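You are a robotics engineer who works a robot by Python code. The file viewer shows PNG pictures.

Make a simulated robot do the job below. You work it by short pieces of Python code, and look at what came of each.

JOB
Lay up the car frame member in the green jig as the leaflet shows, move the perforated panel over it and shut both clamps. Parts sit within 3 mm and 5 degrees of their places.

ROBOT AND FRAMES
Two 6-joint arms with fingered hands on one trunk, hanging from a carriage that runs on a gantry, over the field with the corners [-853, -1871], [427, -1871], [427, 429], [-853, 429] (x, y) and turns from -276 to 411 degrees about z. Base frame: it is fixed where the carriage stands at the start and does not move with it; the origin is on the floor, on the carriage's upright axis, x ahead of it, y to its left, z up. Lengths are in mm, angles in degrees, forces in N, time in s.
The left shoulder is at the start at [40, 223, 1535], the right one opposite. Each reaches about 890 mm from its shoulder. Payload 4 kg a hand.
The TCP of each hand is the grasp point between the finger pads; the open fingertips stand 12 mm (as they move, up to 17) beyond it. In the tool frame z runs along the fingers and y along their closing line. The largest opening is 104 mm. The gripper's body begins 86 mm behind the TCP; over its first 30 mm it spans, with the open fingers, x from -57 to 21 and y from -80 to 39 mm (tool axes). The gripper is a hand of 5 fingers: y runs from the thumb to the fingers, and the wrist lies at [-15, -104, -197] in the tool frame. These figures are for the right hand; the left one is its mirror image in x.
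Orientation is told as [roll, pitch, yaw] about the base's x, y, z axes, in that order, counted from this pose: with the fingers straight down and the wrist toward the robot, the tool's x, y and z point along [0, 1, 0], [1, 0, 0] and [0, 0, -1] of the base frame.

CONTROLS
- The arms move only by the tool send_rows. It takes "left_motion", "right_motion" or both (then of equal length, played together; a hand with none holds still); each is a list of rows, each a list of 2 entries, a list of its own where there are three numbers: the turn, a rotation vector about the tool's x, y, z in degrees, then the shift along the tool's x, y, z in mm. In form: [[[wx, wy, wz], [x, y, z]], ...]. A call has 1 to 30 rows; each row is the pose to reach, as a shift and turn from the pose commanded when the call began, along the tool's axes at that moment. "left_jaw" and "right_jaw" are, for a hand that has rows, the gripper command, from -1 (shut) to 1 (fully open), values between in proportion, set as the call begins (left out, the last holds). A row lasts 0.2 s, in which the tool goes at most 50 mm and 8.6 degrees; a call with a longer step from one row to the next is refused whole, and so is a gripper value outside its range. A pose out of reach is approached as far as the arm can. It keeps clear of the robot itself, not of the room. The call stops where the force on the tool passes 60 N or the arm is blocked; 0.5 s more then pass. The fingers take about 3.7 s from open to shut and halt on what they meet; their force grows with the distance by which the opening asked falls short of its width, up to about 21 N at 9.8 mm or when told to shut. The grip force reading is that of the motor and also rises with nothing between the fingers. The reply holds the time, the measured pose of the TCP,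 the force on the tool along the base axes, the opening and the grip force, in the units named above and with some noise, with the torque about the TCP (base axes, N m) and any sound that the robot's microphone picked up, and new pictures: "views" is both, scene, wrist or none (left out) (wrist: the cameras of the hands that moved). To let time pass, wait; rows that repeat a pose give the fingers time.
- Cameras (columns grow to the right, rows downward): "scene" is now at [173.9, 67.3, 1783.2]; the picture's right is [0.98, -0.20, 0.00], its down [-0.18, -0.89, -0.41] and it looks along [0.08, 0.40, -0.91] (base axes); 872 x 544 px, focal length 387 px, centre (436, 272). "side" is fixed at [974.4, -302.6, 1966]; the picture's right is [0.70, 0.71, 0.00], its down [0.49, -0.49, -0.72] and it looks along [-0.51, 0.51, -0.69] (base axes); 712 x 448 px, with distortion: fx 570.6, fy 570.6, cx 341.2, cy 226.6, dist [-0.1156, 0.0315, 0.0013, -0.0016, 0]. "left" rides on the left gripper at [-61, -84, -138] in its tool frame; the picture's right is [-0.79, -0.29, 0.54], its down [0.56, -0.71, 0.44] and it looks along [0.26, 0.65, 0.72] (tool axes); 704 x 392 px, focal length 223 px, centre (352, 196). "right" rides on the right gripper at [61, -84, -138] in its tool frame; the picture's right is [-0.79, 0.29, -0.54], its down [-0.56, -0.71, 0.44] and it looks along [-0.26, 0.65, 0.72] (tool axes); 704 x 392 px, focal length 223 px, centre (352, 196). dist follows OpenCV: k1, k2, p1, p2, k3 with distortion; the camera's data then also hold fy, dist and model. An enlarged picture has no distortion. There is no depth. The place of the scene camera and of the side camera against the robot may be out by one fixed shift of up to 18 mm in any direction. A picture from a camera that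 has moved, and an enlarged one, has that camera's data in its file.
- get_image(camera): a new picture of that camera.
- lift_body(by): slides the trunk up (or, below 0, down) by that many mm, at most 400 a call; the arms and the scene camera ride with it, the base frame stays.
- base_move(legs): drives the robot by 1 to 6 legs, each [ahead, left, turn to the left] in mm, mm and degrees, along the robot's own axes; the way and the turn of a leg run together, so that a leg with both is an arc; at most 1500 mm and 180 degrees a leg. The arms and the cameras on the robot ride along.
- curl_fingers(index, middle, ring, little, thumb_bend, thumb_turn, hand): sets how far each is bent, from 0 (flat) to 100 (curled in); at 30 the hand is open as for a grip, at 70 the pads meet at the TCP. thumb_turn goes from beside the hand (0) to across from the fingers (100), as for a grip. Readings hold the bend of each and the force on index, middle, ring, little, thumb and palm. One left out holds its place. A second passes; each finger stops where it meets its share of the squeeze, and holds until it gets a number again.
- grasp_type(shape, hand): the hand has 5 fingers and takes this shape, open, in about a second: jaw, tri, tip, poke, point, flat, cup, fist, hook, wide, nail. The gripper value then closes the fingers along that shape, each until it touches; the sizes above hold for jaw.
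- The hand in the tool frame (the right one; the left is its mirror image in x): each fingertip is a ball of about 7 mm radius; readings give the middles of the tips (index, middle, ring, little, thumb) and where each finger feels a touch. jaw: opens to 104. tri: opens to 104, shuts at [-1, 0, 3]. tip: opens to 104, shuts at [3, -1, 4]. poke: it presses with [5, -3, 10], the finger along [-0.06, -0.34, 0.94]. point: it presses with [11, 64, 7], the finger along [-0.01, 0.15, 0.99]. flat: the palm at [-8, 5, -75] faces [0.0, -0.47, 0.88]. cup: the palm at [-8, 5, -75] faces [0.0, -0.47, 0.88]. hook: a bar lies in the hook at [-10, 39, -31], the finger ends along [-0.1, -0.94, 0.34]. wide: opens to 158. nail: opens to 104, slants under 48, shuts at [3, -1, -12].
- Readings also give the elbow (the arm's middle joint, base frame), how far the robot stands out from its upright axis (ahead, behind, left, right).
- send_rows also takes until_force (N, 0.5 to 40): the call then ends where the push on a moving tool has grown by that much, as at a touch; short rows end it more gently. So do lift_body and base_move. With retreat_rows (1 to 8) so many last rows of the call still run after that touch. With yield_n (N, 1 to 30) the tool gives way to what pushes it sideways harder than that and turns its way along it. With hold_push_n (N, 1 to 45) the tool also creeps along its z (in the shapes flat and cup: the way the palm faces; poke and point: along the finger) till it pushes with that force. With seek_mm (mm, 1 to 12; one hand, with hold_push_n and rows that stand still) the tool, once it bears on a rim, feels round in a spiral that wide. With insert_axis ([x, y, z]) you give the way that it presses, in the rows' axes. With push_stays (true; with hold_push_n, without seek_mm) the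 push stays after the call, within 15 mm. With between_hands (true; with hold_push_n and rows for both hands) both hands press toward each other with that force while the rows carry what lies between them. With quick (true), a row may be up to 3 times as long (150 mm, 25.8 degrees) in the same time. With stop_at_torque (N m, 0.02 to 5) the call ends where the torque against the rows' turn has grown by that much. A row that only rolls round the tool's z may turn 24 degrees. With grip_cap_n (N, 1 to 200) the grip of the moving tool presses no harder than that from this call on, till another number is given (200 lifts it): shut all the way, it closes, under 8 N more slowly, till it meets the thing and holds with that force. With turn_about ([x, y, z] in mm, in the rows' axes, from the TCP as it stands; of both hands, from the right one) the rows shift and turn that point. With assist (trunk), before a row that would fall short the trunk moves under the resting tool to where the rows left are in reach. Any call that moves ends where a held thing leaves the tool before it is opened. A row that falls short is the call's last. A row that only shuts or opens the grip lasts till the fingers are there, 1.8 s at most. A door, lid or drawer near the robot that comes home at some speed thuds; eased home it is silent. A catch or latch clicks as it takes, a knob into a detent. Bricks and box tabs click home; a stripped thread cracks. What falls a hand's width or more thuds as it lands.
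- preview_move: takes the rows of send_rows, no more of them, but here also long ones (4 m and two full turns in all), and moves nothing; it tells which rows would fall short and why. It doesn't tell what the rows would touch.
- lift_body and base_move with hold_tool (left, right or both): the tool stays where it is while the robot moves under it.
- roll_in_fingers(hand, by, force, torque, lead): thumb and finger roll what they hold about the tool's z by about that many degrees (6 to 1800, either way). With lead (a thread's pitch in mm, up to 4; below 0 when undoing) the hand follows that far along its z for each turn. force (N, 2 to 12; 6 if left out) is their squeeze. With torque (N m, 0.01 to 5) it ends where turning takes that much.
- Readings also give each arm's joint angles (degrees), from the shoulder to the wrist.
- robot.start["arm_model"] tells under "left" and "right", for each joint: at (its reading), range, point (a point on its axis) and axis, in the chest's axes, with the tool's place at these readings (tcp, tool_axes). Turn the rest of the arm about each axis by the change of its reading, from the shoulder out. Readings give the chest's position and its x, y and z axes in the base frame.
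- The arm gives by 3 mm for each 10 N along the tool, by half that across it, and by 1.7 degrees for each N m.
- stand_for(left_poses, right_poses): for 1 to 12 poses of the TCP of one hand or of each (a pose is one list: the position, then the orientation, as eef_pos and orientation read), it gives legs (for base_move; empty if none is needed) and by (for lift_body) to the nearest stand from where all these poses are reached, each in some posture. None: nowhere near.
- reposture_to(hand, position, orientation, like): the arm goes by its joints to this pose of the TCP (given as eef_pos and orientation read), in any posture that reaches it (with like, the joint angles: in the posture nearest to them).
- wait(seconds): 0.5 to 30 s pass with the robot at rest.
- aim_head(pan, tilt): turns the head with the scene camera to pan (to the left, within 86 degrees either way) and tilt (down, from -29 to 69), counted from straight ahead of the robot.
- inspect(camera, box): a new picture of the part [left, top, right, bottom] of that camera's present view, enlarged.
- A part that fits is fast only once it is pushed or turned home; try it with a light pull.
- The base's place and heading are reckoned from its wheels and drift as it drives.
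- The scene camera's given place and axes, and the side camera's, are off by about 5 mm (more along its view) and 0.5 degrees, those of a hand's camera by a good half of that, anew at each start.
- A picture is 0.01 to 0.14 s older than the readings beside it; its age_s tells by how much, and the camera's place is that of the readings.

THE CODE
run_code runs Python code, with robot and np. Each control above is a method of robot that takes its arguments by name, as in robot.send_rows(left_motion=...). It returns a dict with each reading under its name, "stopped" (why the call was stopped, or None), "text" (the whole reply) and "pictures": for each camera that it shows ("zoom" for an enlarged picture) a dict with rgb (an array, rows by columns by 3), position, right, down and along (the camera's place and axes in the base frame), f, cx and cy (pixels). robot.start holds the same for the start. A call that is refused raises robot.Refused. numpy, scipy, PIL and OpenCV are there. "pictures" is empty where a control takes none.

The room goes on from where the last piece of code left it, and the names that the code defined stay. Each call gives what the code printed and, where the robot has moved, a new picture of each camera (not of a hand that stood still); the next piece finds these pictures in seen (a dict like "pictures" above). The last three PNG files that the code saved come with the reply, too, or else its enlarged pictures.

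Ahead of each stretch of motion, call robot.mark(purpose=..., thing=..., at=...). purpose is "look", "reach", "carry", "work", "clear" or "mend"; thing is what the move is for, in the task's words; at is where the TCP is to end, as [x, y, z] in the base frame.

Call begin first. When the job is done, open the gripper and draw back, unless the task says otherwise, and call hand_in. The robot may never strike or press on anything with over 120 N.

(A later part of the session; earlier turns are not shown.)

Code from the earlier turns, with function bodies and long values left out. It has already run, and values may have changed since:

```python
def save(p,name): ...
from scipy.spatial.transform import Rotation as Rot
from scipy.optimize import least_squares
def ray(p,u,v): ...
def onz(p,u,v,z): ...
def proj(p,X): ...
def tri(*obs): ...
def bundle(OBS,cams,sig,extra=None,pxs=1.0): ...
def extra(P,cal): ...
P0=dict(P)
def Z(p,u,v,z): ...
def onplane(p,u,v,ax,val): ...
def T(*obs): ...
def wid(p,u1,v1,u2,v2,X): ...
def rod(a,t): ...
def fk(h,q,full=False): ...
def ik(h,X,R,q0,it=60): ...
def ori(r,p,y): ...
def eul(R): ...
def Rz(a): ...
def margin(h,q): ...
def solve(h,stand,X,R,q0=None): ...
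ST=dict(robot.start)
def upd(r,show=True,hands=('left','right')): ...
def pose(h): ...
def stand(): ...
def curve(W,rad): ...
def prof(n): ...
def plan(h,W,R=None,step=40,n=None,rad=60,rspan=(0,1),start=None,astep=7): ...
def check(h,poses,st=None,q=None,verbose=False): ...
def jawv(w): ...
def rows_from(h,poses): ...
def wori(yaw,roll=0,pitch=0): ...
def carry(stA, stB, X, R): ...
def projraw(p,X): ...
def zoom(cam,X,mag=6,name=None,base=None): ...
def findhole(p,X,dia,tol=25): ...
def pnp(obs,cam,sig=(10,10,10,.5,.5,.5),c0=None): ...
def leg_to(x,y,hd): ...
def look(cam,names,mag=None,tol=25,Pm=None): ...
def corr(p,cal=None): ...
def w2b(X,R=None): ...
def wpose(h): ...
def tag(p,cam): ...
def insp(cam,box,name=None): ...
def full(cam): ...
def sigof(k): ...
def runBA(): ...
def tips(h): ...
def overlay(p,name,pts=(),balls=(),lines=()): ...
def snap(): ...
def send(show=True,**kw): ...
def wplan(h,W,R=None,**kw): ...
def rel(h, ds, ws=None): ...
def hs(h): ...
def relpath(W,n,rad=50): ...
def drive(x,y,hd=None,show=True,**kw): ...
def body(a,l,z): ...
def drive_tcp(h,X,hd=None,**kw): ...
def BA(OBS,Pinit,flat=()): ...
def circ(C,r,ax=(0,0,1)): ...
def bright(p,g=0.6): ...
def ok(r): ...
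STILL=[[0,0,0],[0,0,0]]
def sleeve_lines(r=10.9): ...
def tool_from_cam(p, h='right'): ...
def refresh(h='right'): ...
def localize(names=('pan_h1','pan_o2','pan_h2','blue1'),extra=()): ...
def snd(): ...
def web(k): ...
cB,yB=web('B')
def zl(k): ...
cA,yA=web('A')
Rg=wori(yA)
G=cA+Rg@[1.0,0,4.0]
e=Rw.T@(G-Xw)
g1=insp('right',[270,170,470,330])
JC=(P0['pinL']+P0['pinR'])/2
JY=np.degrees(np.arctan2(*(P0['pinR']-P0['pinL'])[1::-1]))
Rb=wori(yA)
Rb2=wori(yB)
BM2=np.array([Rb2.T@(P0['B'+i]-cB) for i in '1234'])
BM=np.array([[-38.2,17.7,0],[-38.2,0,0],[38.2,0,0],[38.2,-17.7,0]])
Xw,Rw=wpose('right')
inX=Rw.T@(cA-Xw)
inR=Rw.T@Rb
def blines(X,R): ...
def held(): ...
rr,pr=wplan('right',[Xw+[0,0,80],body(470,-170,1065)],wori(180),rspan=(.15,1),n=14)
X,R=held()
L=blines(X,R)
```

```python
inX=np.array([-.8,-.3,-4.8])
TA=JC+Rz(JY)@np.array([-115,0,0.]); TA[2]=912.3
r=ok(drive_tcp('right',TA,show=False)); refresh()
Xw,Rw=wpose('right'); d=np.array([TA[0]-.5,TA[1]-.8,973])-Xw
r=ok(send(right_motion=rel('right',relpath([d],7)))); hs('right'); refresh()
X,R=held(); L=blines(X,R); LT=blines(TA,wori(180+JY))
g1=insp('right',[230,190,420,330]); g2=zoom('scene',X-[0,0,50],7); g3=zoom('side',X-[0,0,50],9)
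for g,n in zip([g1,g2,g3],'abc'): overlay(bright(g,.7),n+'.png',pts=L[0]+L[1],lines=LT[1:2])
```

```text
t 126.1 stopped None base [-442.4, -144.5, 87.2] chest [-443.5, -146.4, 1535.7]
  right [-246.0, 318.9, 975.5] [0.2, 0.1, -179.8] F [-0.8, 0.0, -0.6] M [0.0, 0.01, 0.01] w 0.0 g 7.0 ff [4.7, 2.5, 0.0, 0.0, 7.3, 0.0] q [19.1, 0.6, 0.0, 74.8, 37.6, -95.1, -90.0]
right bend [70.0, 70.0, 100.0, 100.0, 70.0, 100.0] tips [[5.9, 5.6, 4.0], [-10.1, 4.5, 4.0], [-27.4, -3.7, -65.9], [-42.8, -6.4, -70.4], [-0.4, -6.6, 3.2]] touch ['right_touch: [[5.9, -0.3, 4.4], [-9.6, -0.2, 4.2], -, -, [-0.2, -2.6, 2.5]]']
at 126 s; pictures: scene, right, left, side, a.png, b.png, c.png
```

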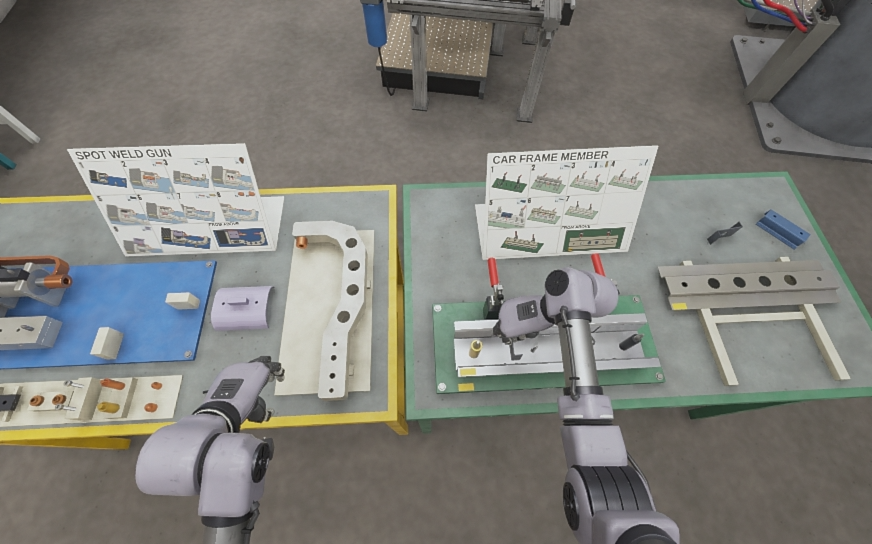

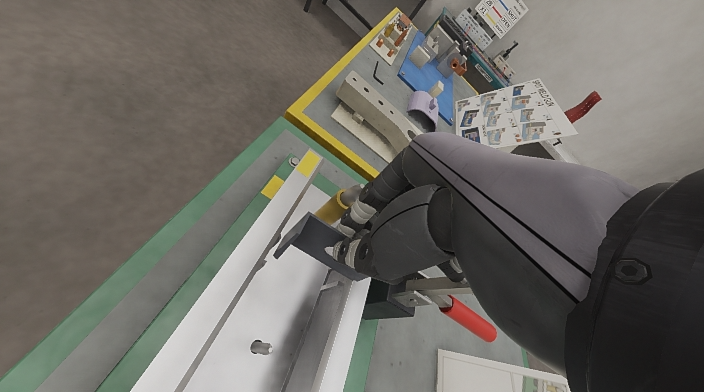

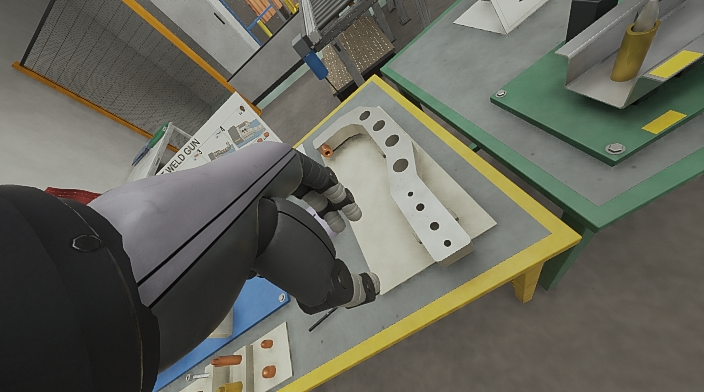

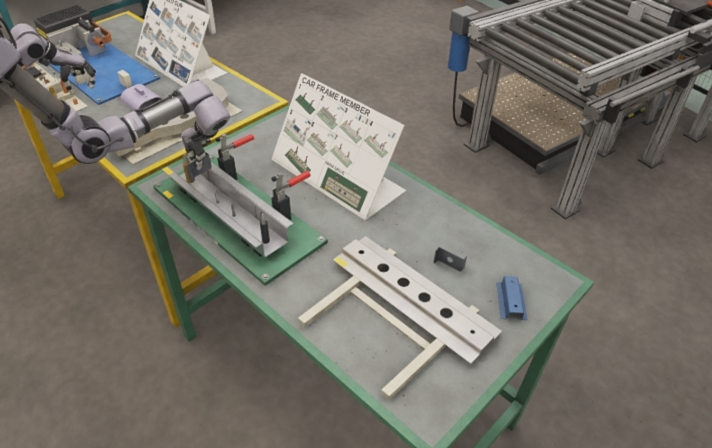

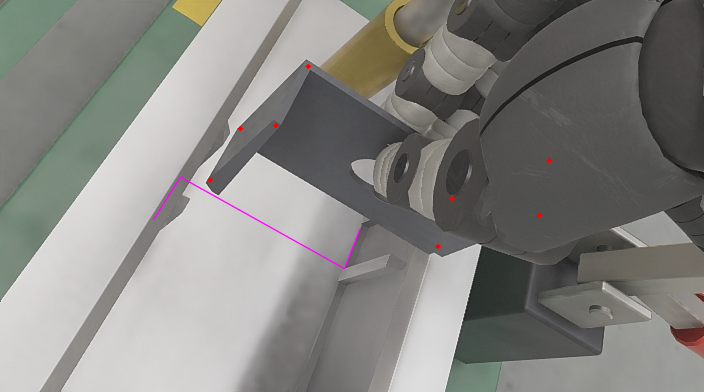

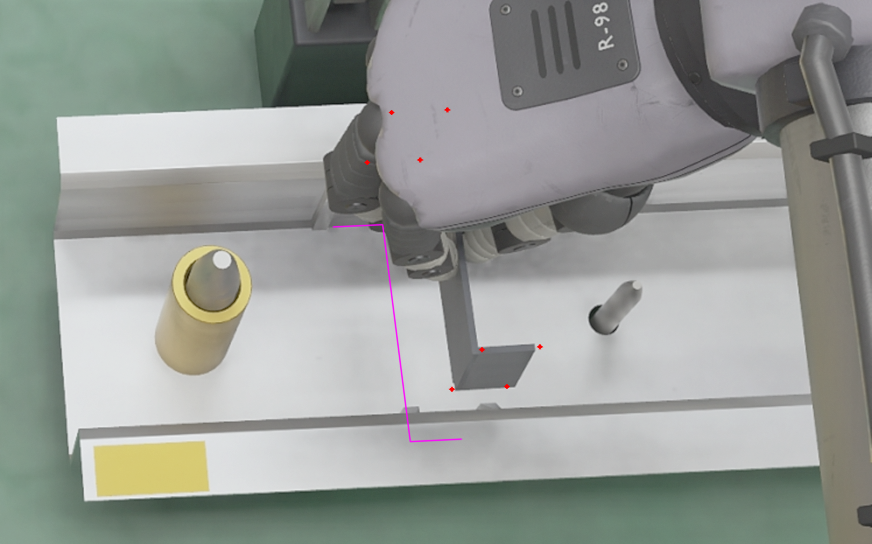

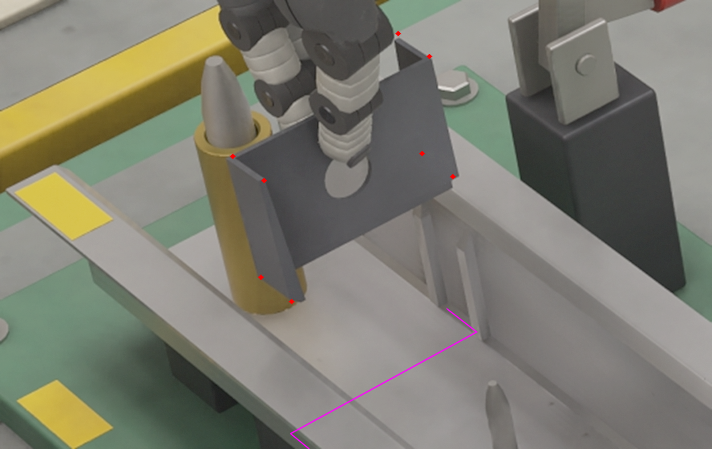

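```python
localize(names=('pan_h1','pan_o2'),extra=[('pinL',g2,222,259),('spL',g2,636.5,285),('j_BL',g2,56.5,117)])
def fitpose(X0,R0_,cons,sp=3,sr=6):
    Q={id(c[0]):corr(c[0]) for c in cons}
    def res(x,det=False):
        X=X0+x[:3]; R=Rot.from_rotvec(np.radians(x[3:])).as_matrix()@R0_; r=[]
        for c in cons:
            q=Q[id(c[0])]; s=((X-q['position'])@q['along'])/q['f']; uv=np.array(c[-2:])+.5
            if len(c)==4: r+=list((proj(q,X+R@c[1])-uv)*s)
            else:
                a,b=proj(q,X+R@c[1]),proj(q,X+R@c[2]); t=(b-a)/np.linalg.norm(b-a); r.append((t[0]*(uv-a)[1]-t[1]*(uv-a)[0])*s)
        return np.array(r) if det else np.r_[np.array(r)/.3,x[:3]/sp,x[3:]/sr]
    s=least_squares(res,np.zeros(6),loss='soft_l1',f_scale=2); print('fit',s.x,'res',res(s.x,True))
    return X0+s.x[:3],Rot.from_rotvec(np.radians(s.x[3:])).as_matrix()@R0_
EB=([-36,-1.25,50],[36,-1.25,50]); E2=([-39.5,-1.25,0],[-39.5,-1.25,46]); E4=([39.5,-18,0],[39.5,-18,46]); E3=([39.5,1.25,0],[39.5,1.25,46])
X,R=held()
X,R=fitpose(X,R,[(g3,BM[2],231,158),(g3,BM[3],263,183),(g3,BM[1],428,59),(g3,BM[0],397,38),(g3,*EB,304,267),(g3,*EB,451,188),(g3,*E2,459,175),
 (g2,BM[2],476,350),(g2,BM[3],534,348),(g2,*E3,455,390),(g2,*E4,515,387),(g1,BM[2],307,66),(g1,BM[3],277,126),(g1,*EB,256,152),(g1,*EB,432,253)])
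print(X,eul(R),TA)
def bouts(X,R):
    o=np.array([[-39.5,18],[-39.5,-1.25],[37,-1.25],[37,-18],[39.5,-18],[39.5,1.25],[-37,1.25],[-37,18],[-39.5,18]])
    t=[X+R@[a,b,0] for a,b in o]; return [t]+[[X+R@e[0],X+R@e[1]] for e in (EB,E2,E3,E4)]
def J(x,y,z): return np.r_[(JC+Rz(JY)@np.array([x,y,0.]))[:2],z]
CL=[[J(-230,y,z),J(230,y,z)] for y,z in [(-64,916.4),(64,916.4),(-40,911.5),(40,911.5)]]
for g,n in zip([g1,g2,g3],'abc'): overlay(bright(g,.7),n+'.png',lines=bouts(X,R)+([[J(-230,y,z),J(-60,y,z)] for y,z in [(-64,916.4),(64,916.4),(-40,911.5),(40,911.5)]]))
print('ribs near',Z(g2,419,407,903),Z(g2,481,404,903),Z(g2,404,408,903),Z(g2,496,403,903),'far',Z(g3,443,306,862.3),Z(g3,482,341,862.3))
```

```text
scene pan_h1 [-1.45  0.42  0.  ]
scene pan_o2 [-1.58  0.4   0.  ]
drift [ 0.61 -1.07  0.03] [('pinL', 0.07), ('spL', 0.21), ('j_BL', 0.29)]
fit [-1.2  -0.02 -1.18  0.28 -3.24  0.34] res [ 0.35  0.89  0.   -0.22 -0.13  0.1  -0.13  0.33  0.01  0.05  0.36  0.37
  0.14  0.5  -0.49 -0.14 -0.19  0.02 -0.27  0.05 -1.01 -0.24 -0.05]
[-245.36  318.31  979.32] [  -0.08    3.21 -179.38] [-247.58  317.25  912.3 ]
ribs near [-249.48  280.84  903.  ] [-228.96  280.9   903.  ] [-254.45  280.73  903.  ] [-223.98  281.    903.  ] far [-267.11  355.32  862.3 ] [-241.98  353.89  862.3 ]
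at 126 s; pictures: a.png, b.png, c.png
```

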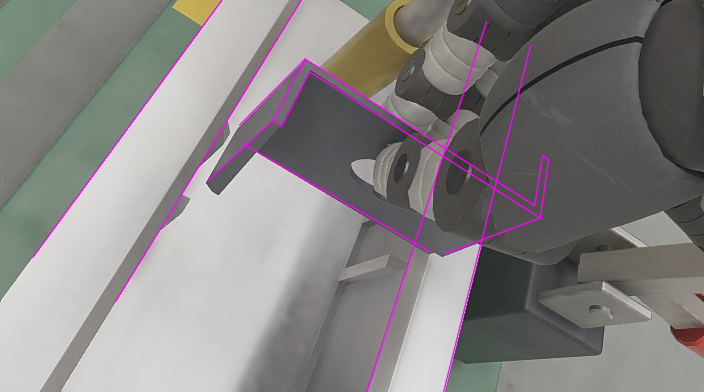

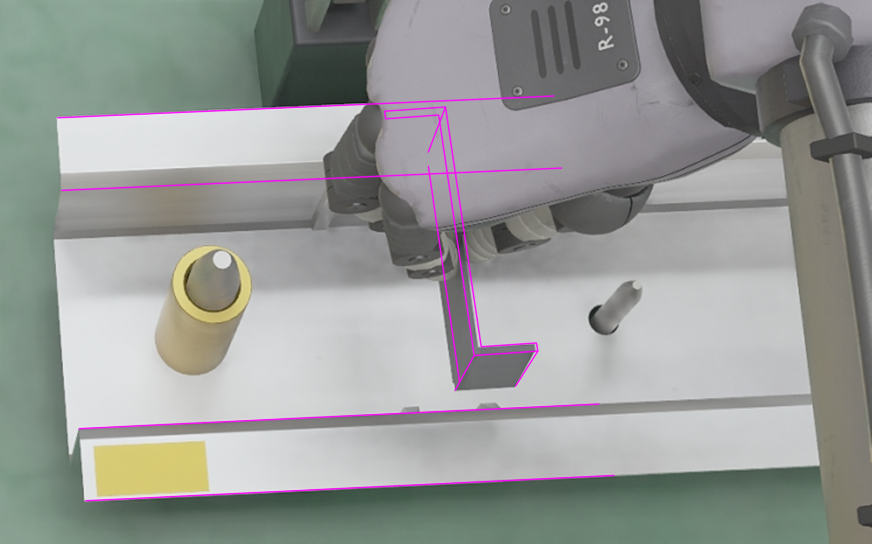

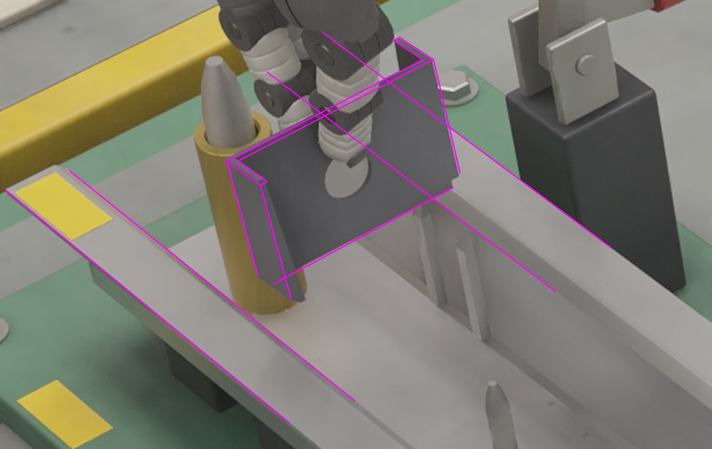

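```python
def insert_rows(X,R,TX,TR,h='right',na=3,over=3,step=5):
    Xw,Rw=wpose(h); Rc=TR@R.T; w=Rot.from_matrix(Rc).as_rotvec(); d=TX-(Xw+Rc@(X-Xw)); print('turn',np.degrees(w),'shift',d,'end z',Xw[2]+d[2])
    al=d*[1,1,0]; dz=-d[2]
    zs=[-2,-5,-8]+list(np.linspace(-12,-dz+3,int((dz-15)/step)+2))+[-dz+1,-dz-1,-dz-over]
    return rel(h,[al*min(1,(i+1)/na)+[0,0,z] for i,z in enumerate(zs)],[np.degrees(w)*min(1,(i+1)/na) for i in range(len(zs))])
rows=insert_rows(X,R,TA,wori(180+JY))
r=send(right_motion=rows,until_force=3.5); hs('right'); snd(); refresh()
LT=bouts(TA,wori(180+JY))
g1=insp('right',[230,190,420,330]); g2=zoom('scene',TA-[0,0,20],8); g3=zoom('side',TA-[0,0,20],9)
for g,n in zip([g1,g2,g3],'abc'): overlay(bright(g,.7),n+'.png',lines=LT)
```

```text
turn [-0.1   3.21 -0.52] shift [ -2.43  -1.08 -67.06] end z 908.6391234959844
t 130.6 stopped stopped in row 18 (right hand): the force on the tool changed by as much as was asked; the commanded pose now lies on the row's line, as far along as the tool got base [-442.4, -144.5, 87.2] chest [-443.4, -146.4, 1535.7]
  right [-249.4, 319.5, 905.8] [0.1, -3.0, 179.8] F [-0.1, -0.5, 1.0] M [-0.04, 0.02, -0.02] w 0.0 g 7.1 ff [4.9, 2.8, 0.0, 0.0, 7.9, 0.0] q [23.9, 1.6, 0.0, 54.0, 41.7, -83.0, -100.3]
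right bend [70.0, 70.0, 100.0, 100.0, 70.0, 100.0] tips [[5.9, 5.6, 4.0], [-10.1, 4.5, 4.0], [-27.4, -3.7, -65.9], [-42.8, -6.4, -70.4], [-0.1, -8.1, 3.2]] touch ['right_touch: [[5.9, -0.4, 4.4], [-10.1, 0.3, 3.2], -, -, [-0.5, -1.7, 3.1]]']
["stopped in row 18 (right hand): the force on the tool changed by as much as was asked; the commanded pose now lies on the row's line, as far along as the tool got"]
at 131 s; pictures: scene, right, side, a.png, b.png, c.png
```

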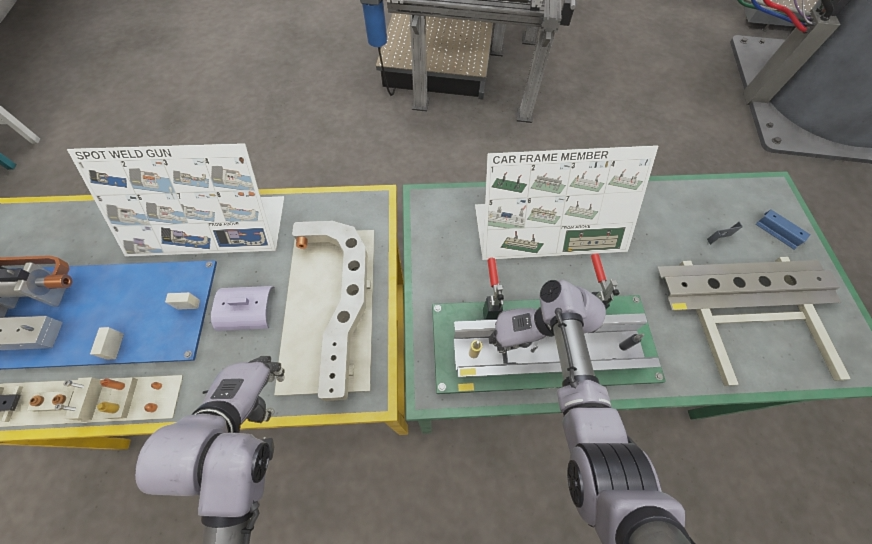

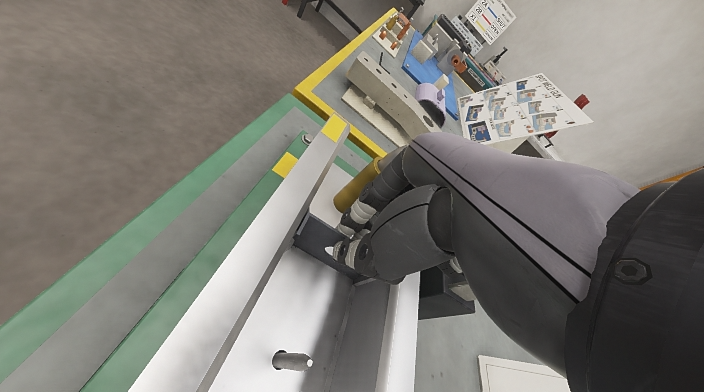

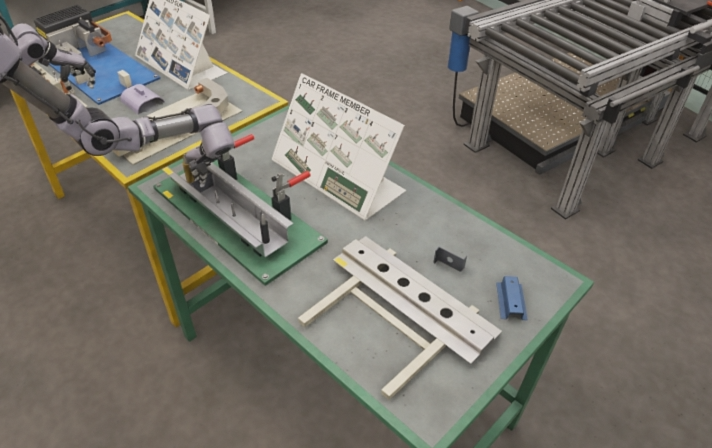

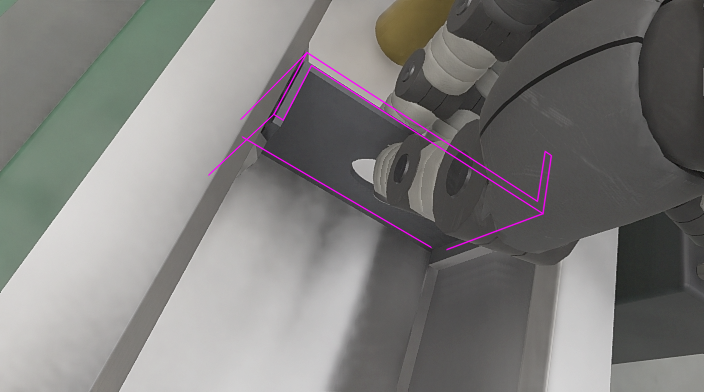

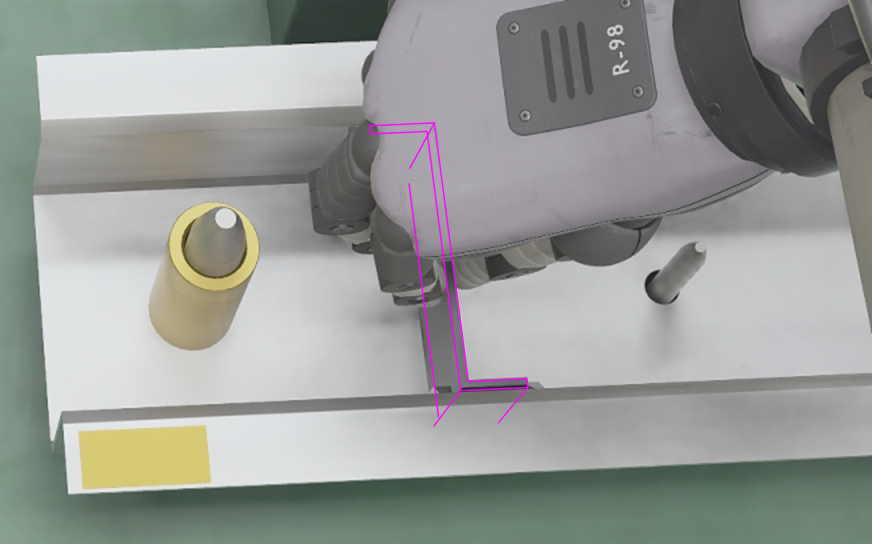

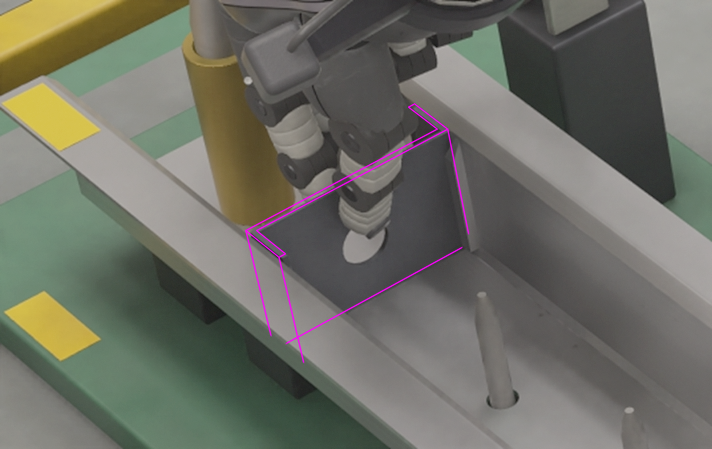

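```python
robot.mark(purpose='clear',thing='first bulkhead',at=body(470,-225,1030).tolist())
r=ok(send(right_motion=[STILL],right_jaw=jawv(14))); hs('right')
Xw=wpose('right')[0]; cB,yB=web('B')
rr,pr=wplan('right',[[Xw[0],Xw[1],1000],body(470,-225,1030)],wori(140),rspan=(.3,1),rad=30,astep=8.3); check('right',pr)
r=ok(send(right_motion=rr))
robot.mark(purpose='reach',thing='second bulkhead',at=[float(cB[0]),float(cB[1]),865])
r=ok(drive_tcp('right',cB,show=False)); print(refresh())
localize(names=('pan_h1','pan_o2','pan_h2','blue2'))
g1=zoom('right',cB,3); overlay(bright(g1),'a.png',pts=zl('B')[0])
overlay(bright(zoom('side',TA,9),.7),'b.png',lines=LT)
```

```text
t 132.2 stopped None base [-442.4, -144.5, 87.2] chest [-443.4, -146.4, 1535.7]
  right [-248.3, 319.1, 906.6] [0.1, -3.0, 179.8] F [0.3, -0.6, -0.2] M [-0.01, -0.02, 0.02] w 12.5 g 0.0 ff [0.0, 0.1, 0.0, 0.1, 0.0, 0.0] q [23.6, 1.6, 0.0, 54.4, 41.7, -83.1, -100.2]
right bend [64.0, 64.0, 95.0, 96.0, 65.0, 100.0] tips [[6.9, 13.8, 4.2], [-10.1, 13.7, 3.6], [-26.9, -6.4, -56.5], [-42.0, -8.4, -61.9], [0.2, -15.8, 3.7]] touch ['right_mean force: [0.08, -0.14, 0.2]']
right ok True rows 10 max dq 9.0 margin 24.5 min|j6| 82.0 end [  5.9    6.98   0.   100.28  35.64 -82.02 -49.4 ]
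t 134.6 stopped None base [-442.4, -144.5, 87.2] chest [-443.4, -146.4, 1535.7]
  right [-197.0, 314.9, 1030.3] [0.2, -0.1, 139.7] F [0.2, -0.9, 0.5] M [-0.02, 0.03, -0.05] w 12.4 g 0.0 ff [0.0, 0.0, 0.1, 0.0, 0.0, 0.0] q [5.9, 7.2, 0.0, 100.4, 35.9, -82.0, -48.9]
([439.8, 638.7, 1028.3], [0.3, -0.15, 140.08])
scene pan_h1 [ 1.31 -0.83  0.  ]
scene pan_o2 [ 1.31 -0.69  0.  ]
drift [-0.69  0.01 -0.02] []
at 139 s; pictures: scene, right, left, side, a.png, b.png
```

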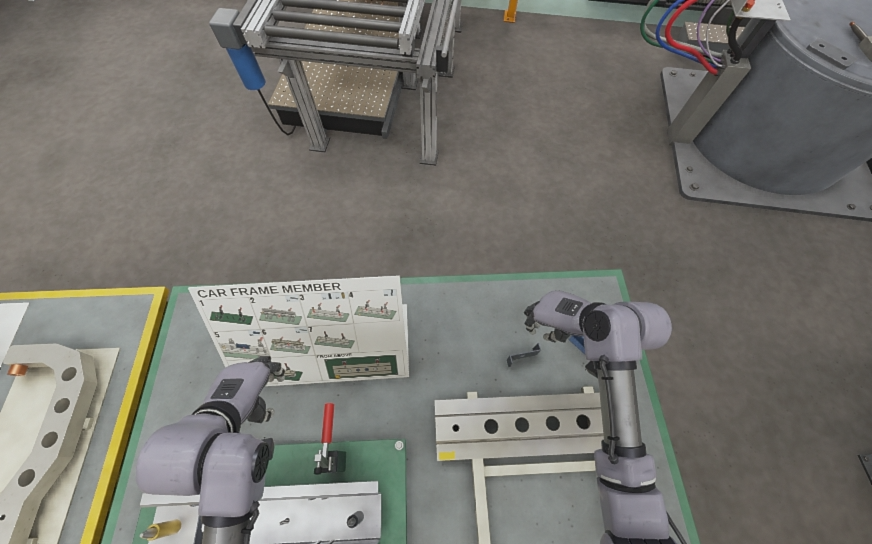

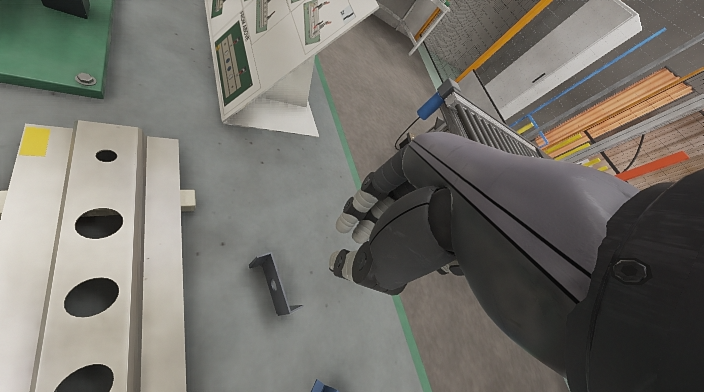

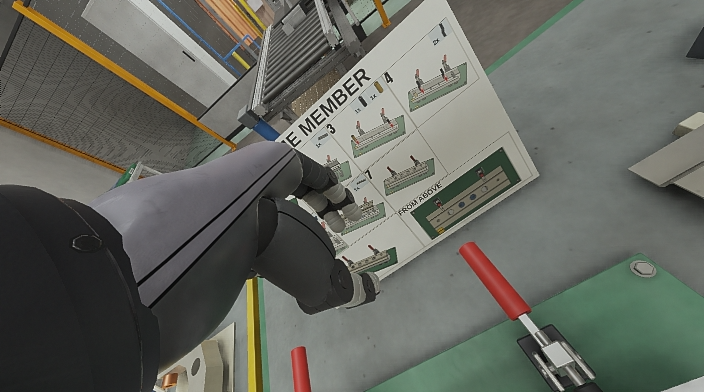

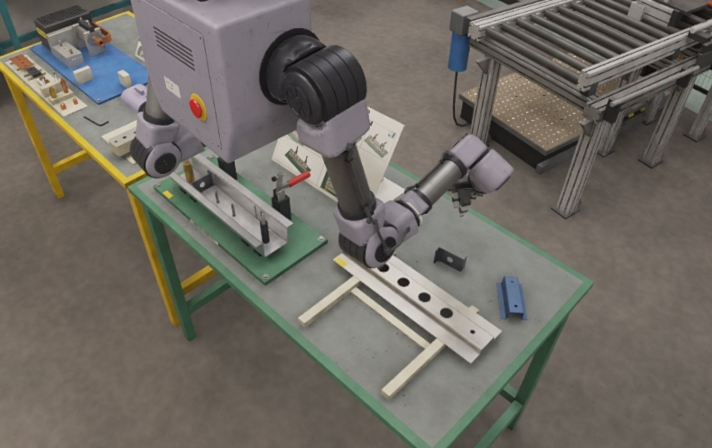

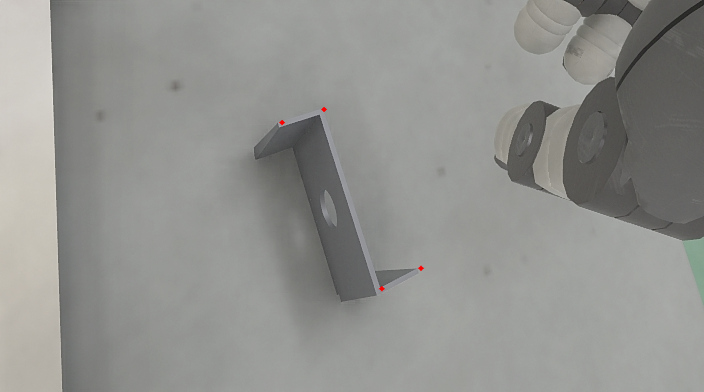

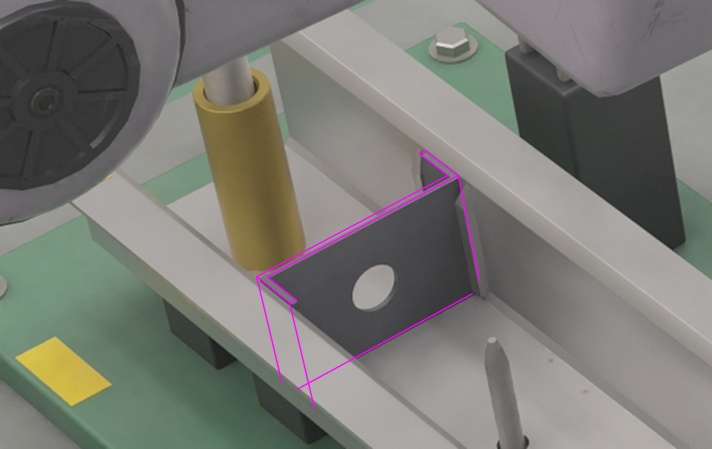

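```python
cB,yB=web('B'); Rg=wori(yB); G=cB+Rg@[1.0,0,3.8]
rr,pr=wplan('right',[G+[0,0,70],G],Rg,n=10,rspan=(0,.75)); check('right',pr)
r=ok(send(right_motion=rr,right_jaw=jawv(18))); refresh()
Xw,Rw=wpose('right'); e=Rw.T@(G-Xw); print('err in tool',e)
r=ok(send(right_motion=[[[0,0,0],(e*.5).tolist()]]*6,right_jaw=-1,grip_cap_n=7)); hs('right'); refresh()
assert ST['right_finger forces'][4]>5 and min(ST['right_finger forces'][:2])>1.5
Xw,Rw=wpose('right'); inX=Rw.T@(cB-Xw); inR=Rw.T@wori(yB); print(inX)
TB=J(115,0,912.3)
robot.mark(purpose='carry',thing='second bulkhead',at=[float(TB[0]),float(TB[1]),907])
rr,pr=wplan('right',[Xw+[0,0,80],body(470,-180,1065)],wori(180,0,-2),rspan=(.1,1),n=15); check('right',pr)
r=ok(send(right_motion=rr)); hs('right'); refresh()
assert ST['right_finger forces'][4]>5 and min(ST['right_finger forces'][:2])>1.5
r=ok(drive_tcp('right',TB,show=False)); refresh()
Xw,Rw=wpose('right'); d=np.array([TB[0]-1.5,TB[1]-.3,973])-Xw
r=ok(send(right_motion=rel('right',relpath([d],7)))); hs('right'); refresh()
X,R=held(); L=blines(X,R); LT=blines(TB,wori(180+JY))
g1=insp('right',[230,190,420,330]); g2=zoom('scene',X-[0,0,50],7); g3=zoom('side',X-[0,0,50],9)
for g,n in zip([g1,g2,g3],'abc'): overlay(bright(g,.7),n+'.png',lines=LT[1:2])
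```

```text
right ok True rows 10 max dq 7.4 margin 20.3 min|j6| 36.5 end [  2.38  -2.44   0.    70.39   7.03 -36.55 -15.33]
t 140.9 stopped None base [190.9, 179.8, 87.7] chest [194.1, 179.7, 1535.1]
  right [438.7, 640.9, 867.3] [0.3, 0.0, 98.2] F [-0.6, 0.6, 0.1] M [-0.01, -0.01, 0.01] w 15.5 g 0.1 ff [0.0, 0.0, 0.0, 0.1, 0.0, 0.1] q [2.5, -3.0, 0.0, 70.5, 6.8, -36.7, -15.6]
err in tool [1.59 0.94 0.32]
t 142.8 stopped None base [190.9, 179.8, 87.7] chest [194.1, 179.7, 1535.1]
  right [438.0, 641.7, 867.4] [0.3, 0.0, 98.2] F [0.0, 0.6, -0.2] M [0.03, 0.03, -0.01] w 0.1 g 6.5 ff [3.7, 2.0, 0.1, 0.0, 5.5, 0.1] q [2.7, -3.1, 0.0, 70.1, 6.7, -36.6, -15.5]
right bend [70.0, 70.0, 100.0, 100.0, 69.0, 100.0] tips [[5.2, 4.3, 3.8], [-9.9, 5.2, 3.2], [-26.7, -5.9, -63.6], [-42.3, -7.6, -68.0], [-1.3, -8.0, 2.9]] touch ['right_mean force: [0.13, -0.24, 0.31]', 'right_touch: [[5.2, -0.2, 4.0], [-9.3, 1.3, 3.0], -, -, [0.1, -2.3, 2.8]]']
[-2.32 -1.29 -3.19]
right ok True rows 15 max dq 8.2 margin 8.0 min|j6| 37.6 end [  18.04    3.35    0.     92.36   44.54 -107.04  -78.45]
t 146.1 stopped None base [190.9, 179.8, 87.7] chest [194.0, 179.8, 1535.1]
  right [388.6, 643.4, 1066.1] [-0.2, -1.7, 179.8] F [-0.8, 0.0, -0.4] M [-0.01, -0.04, -0.01] w 0.1 g 6.7 ff [4.0, 2.0, 0.1, 0.0, 5.9, 0.1] q [18.2, 2.4, 0.0, 92.4, 43.2, -107.1, -78.5]
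right bend [70.0, 70.0, 100.0, 100.0, 70.0, 100.0] tips [[5.2, 4.3, 3.8], [-9.9, 5.2, 3.2], [-27.2, -4.5, -64.2], [-42.8, -6.6, -69.8], [0.0, -8.2, 2.8]] touch ['right_touch: [[5.6, -0.4, 3.7], [-10.0, 1.6, 3.2], -, -, [-0.8, -2.2, 3.7]]']
t 150.9 stopped None base [-210.8, -141.9, 87.6] chest [-214.8, -144.2, 1535.7]
  right [-20.9, 317.3, 972.3] [0.0, -1.8, 179.8] F [-0.4, -0.8, 0.0] M [-0.02, -0.01, 0.01] w 0.1 g 6.7 ff [4.2, 2.1, 0.0, 0.0, 6.2, 0.1] q [18.3, 1.6, 0.0, 75.2, 40.4, -94.3, -89.9]
right bend [70.0, 70.0, 100.0, 100.0, 70.0, 100.0] tips [[5.2, 4.3, 3.8], [-9.9, 5.2, 3.2], [-26.3, -4.1, -65.7], [-42.8, -6.6, -69.8], [0.0, -8.2, 2.8]] touch ['right_touch: [[4.9, 0.4, 3.5], [-10.4, 0.6, 3.1], -, -, [-0.3, -1.6, 2.9]]']
at 151 s; pictures: scene, right, left, side, a.png, b.png, c.png
```

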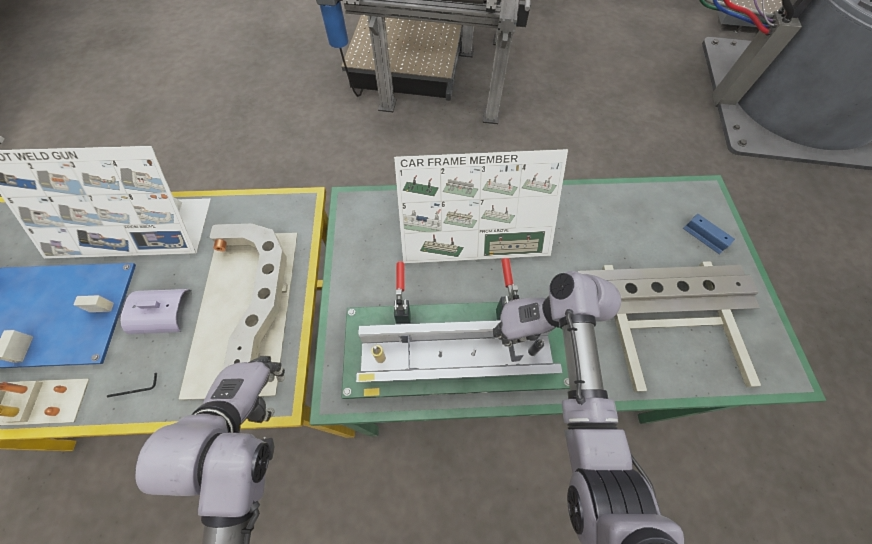

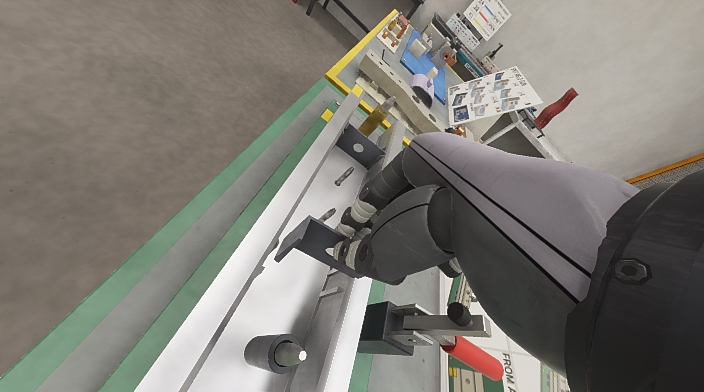

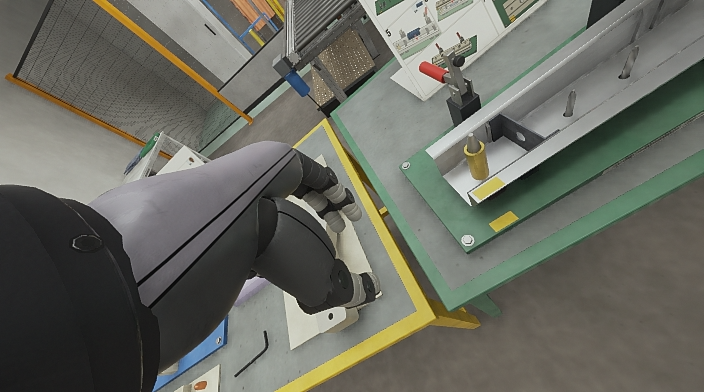

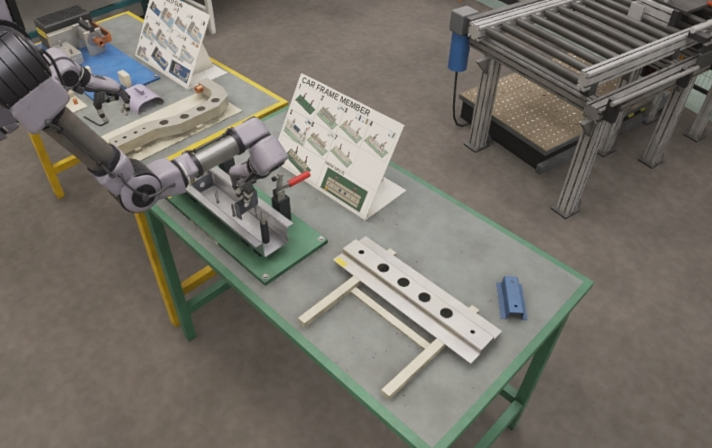

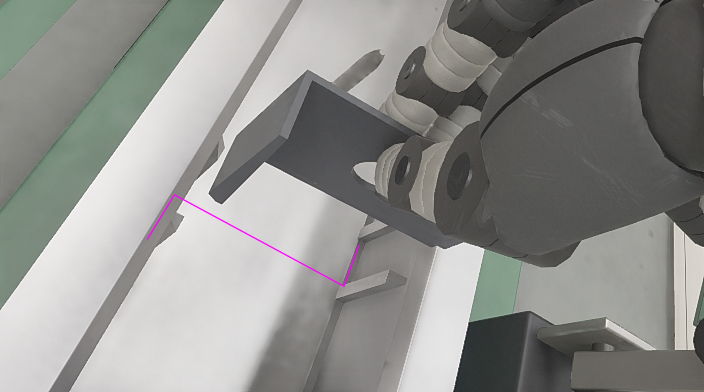

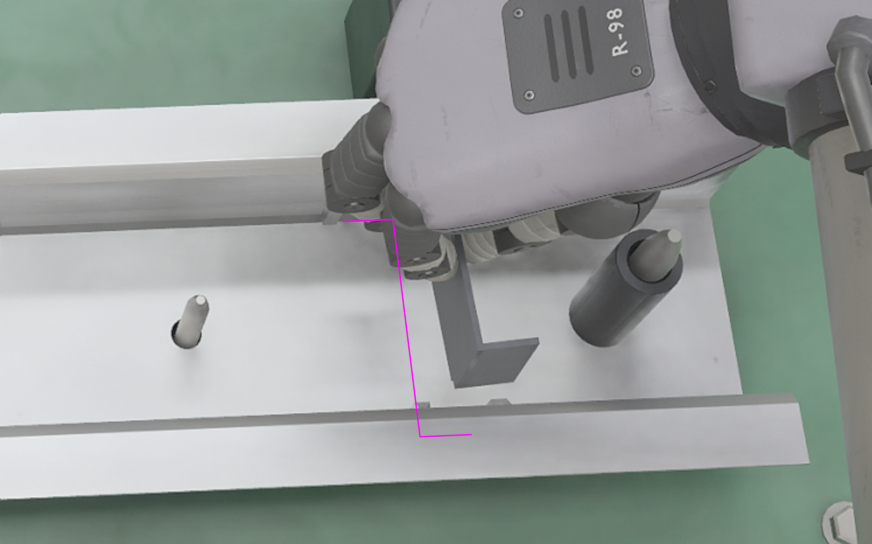

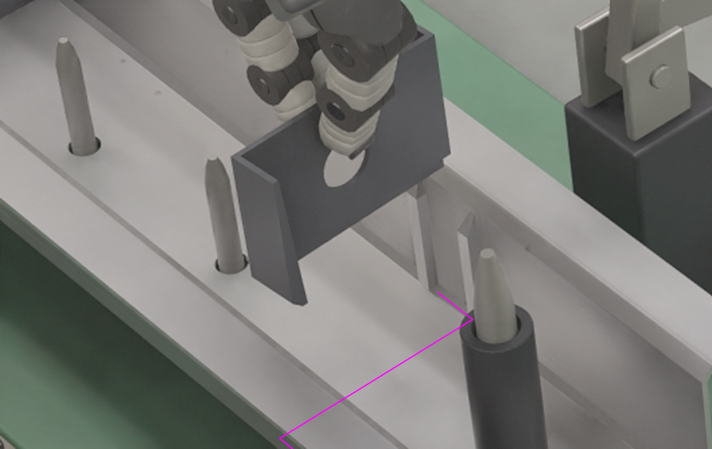

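```python
localize(names=('pan_h1','pan_o2'),extra=[('pinR',g2,674,236.5),('spR',g2,200.5,300),('pinR',g3,487,253.5)])
X,R=held()
X,R=fitpose(X,R,[(g3,BM[2],236,157),(g3,BM[3],274,180),(g3,BM[1],430,34.5),(g3,*EB,300,260),(g3,*EB,443,166),(g3,*E2,451,153),
 (g2,BM[2],479,347),(g2,BM[3],538,341),(g2,*E3,454,387),(g2,*E4,514,381),(g1,BM[2],309,77),(g1,BM[3],283,136),(g1,*EB,265,162),(g1,*EB,428,246)])
print(X,eul(R),TB)
for g,n in zip([g1,g2,g3],'abc'): overlay(bright(g,.7),n+'.png',lines=bouts(X,R)+([[J(0,y,z),J(180,y,z)] for y,z in [(-64,916.4),(64,916.4),(-40,911.5),(40,911.5)]]))
print('ribs near',Z(g2,430,402,903),Z(g2,491,399,903),'far',Z(g3,432,290,862.3))
```

```text
scene pan_o2 [-1.14  0.21  0.  ]
drift [ 0.44 -0.33  0.  ] [('pinR', 0.18), ('spR', 0.16), ('pinR', 0.18)]
fit [-2.5   0.11  1.43 -0.46 -3.06  4.02] res [ 0.04  0.49  0.49  1.33 -0.05  0.12  0.38  0.32  0.5   0.61  0.23  0.15
  0.09  0.19 -0.01  0.85 -1.14  0.94 -0.62 -0.64 -0.95]
[-19.66 319.1  977.17] [   0.44    1.32 -176.29] [-17.58 317.65 912.3 ]
ribs near [-19.6  281.63 903.  ] [  0.57 281.79 903.  ] far [-37.07 355.21 862.3 ]
at 151 s; pictures: a.png, b.png, c.png
```

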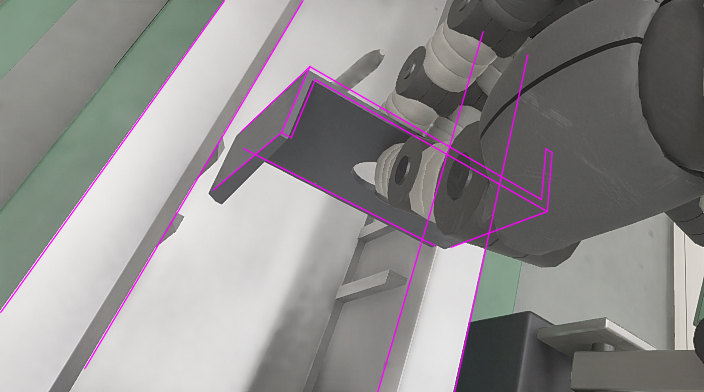

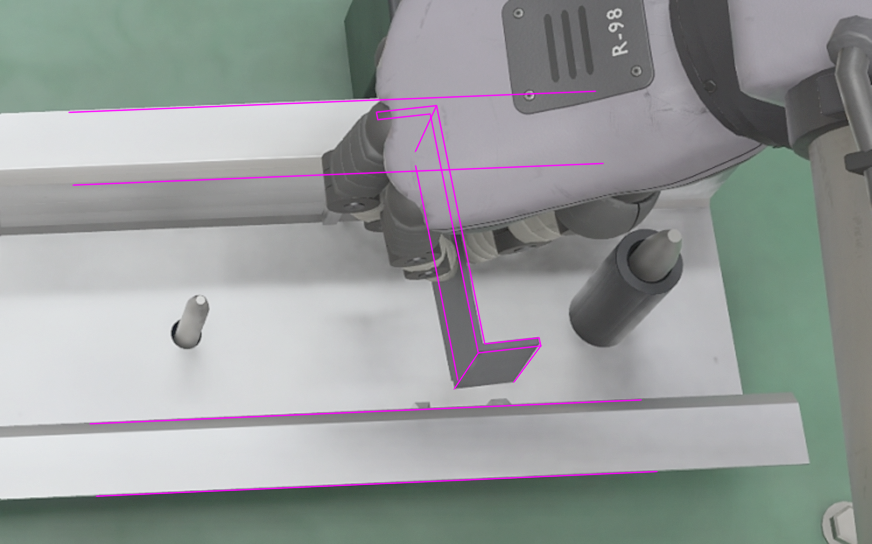

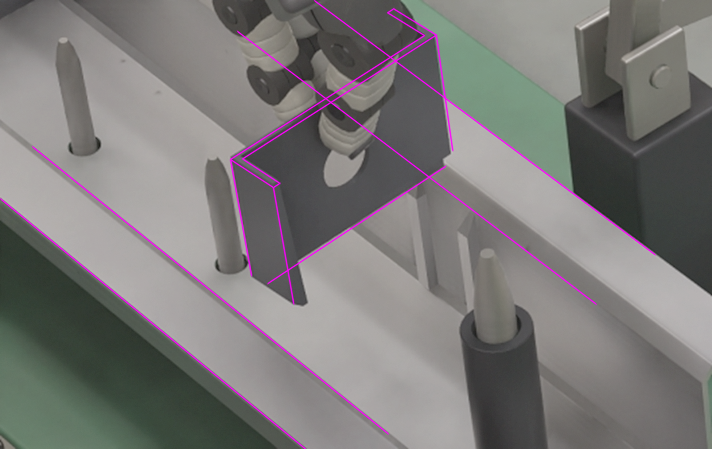

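```python
X2,R2=fitpose(X,R,[(g3,BM[2],236,157),(g3,BM[3],274,180),(g3,BM[1],430,34.5),(g3,*EB,300,260),(g3,*EB,443,166),(g3,*E2,451,153),
 (g2,BM[2],479,347),(g2,BM[3],538,341),(g2,*E3,454,387),(g2,*E4,514,381)],sp=1,sr=1)
rows=insert_rows(X2,R2,TB,wori(180+JY))
r=send(right_motion=rows,until_force=3.5); hs('right'); refresh()
LT=bouts(TB,wori(180+JY))
g1=insp('right',[230,190,420,330]); g2=zoom('scene',TB-[0,0,20],8); g3=zoom('side',TB-[0,0,20],9)
for g,n in zip([g1,g2,g3],'abc'): overlay(bright(g,.7),n+'.png',lines=LT)
```

```text
fit [-0.41  0.1   0.29 -0.49 -0.18 -0.11] res [-0.25 -0.26  0.17  0.55 -0.18 -0.05 -0.18  0.18  0.15  0.22 -0.01 -0.21
 -0.13  0.1  -0.05]
turn [ 0.89  1.5  -3.51] shift [  2.22  -1.56 -65.24] end z 907.3643379177438
t 155.3 stopped stopped in row 18 (right hand): the force on the tool changed by as much as was asked; the commanded pose now lies on the row's line, as far along as the tool got base [-210.8, -141.9, 87.6] chest [-214.7, -144.2, 1535.7]
  right [-18.6, 315.5, 907.9] [-1.0, -3.1, 176.4] F [-0.7, -0.2, 0.7] M [-0.02, 0.01, -0.02] w 0.1 g 6.6 ff [4.4, 2.3, 0.0, 0.0, 6.5, 0.0] q [20.2, 2.4, 0.0, 59.7, 42.9, -81.6, -97.1]
right bend [70.0, 70.0, 100.0, 100.0, 70.0, 100.0] tips [[5.2, 4.3, 3.8], [-9.9, 5.2, 3.2], [-26.3, -4.1, -65.7], [-42.8, -6.6, -69.8], [-1.2, -6.3, 2.7]] touch ['right_touch: [[6.7, -0.2, 3.9], [-9.9, 0.7, 3.2], -, -, [0.3, -2.7, 3.3]]']
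at 155 s; pictures: scene, right, side, a.png, b.png, c.png
```

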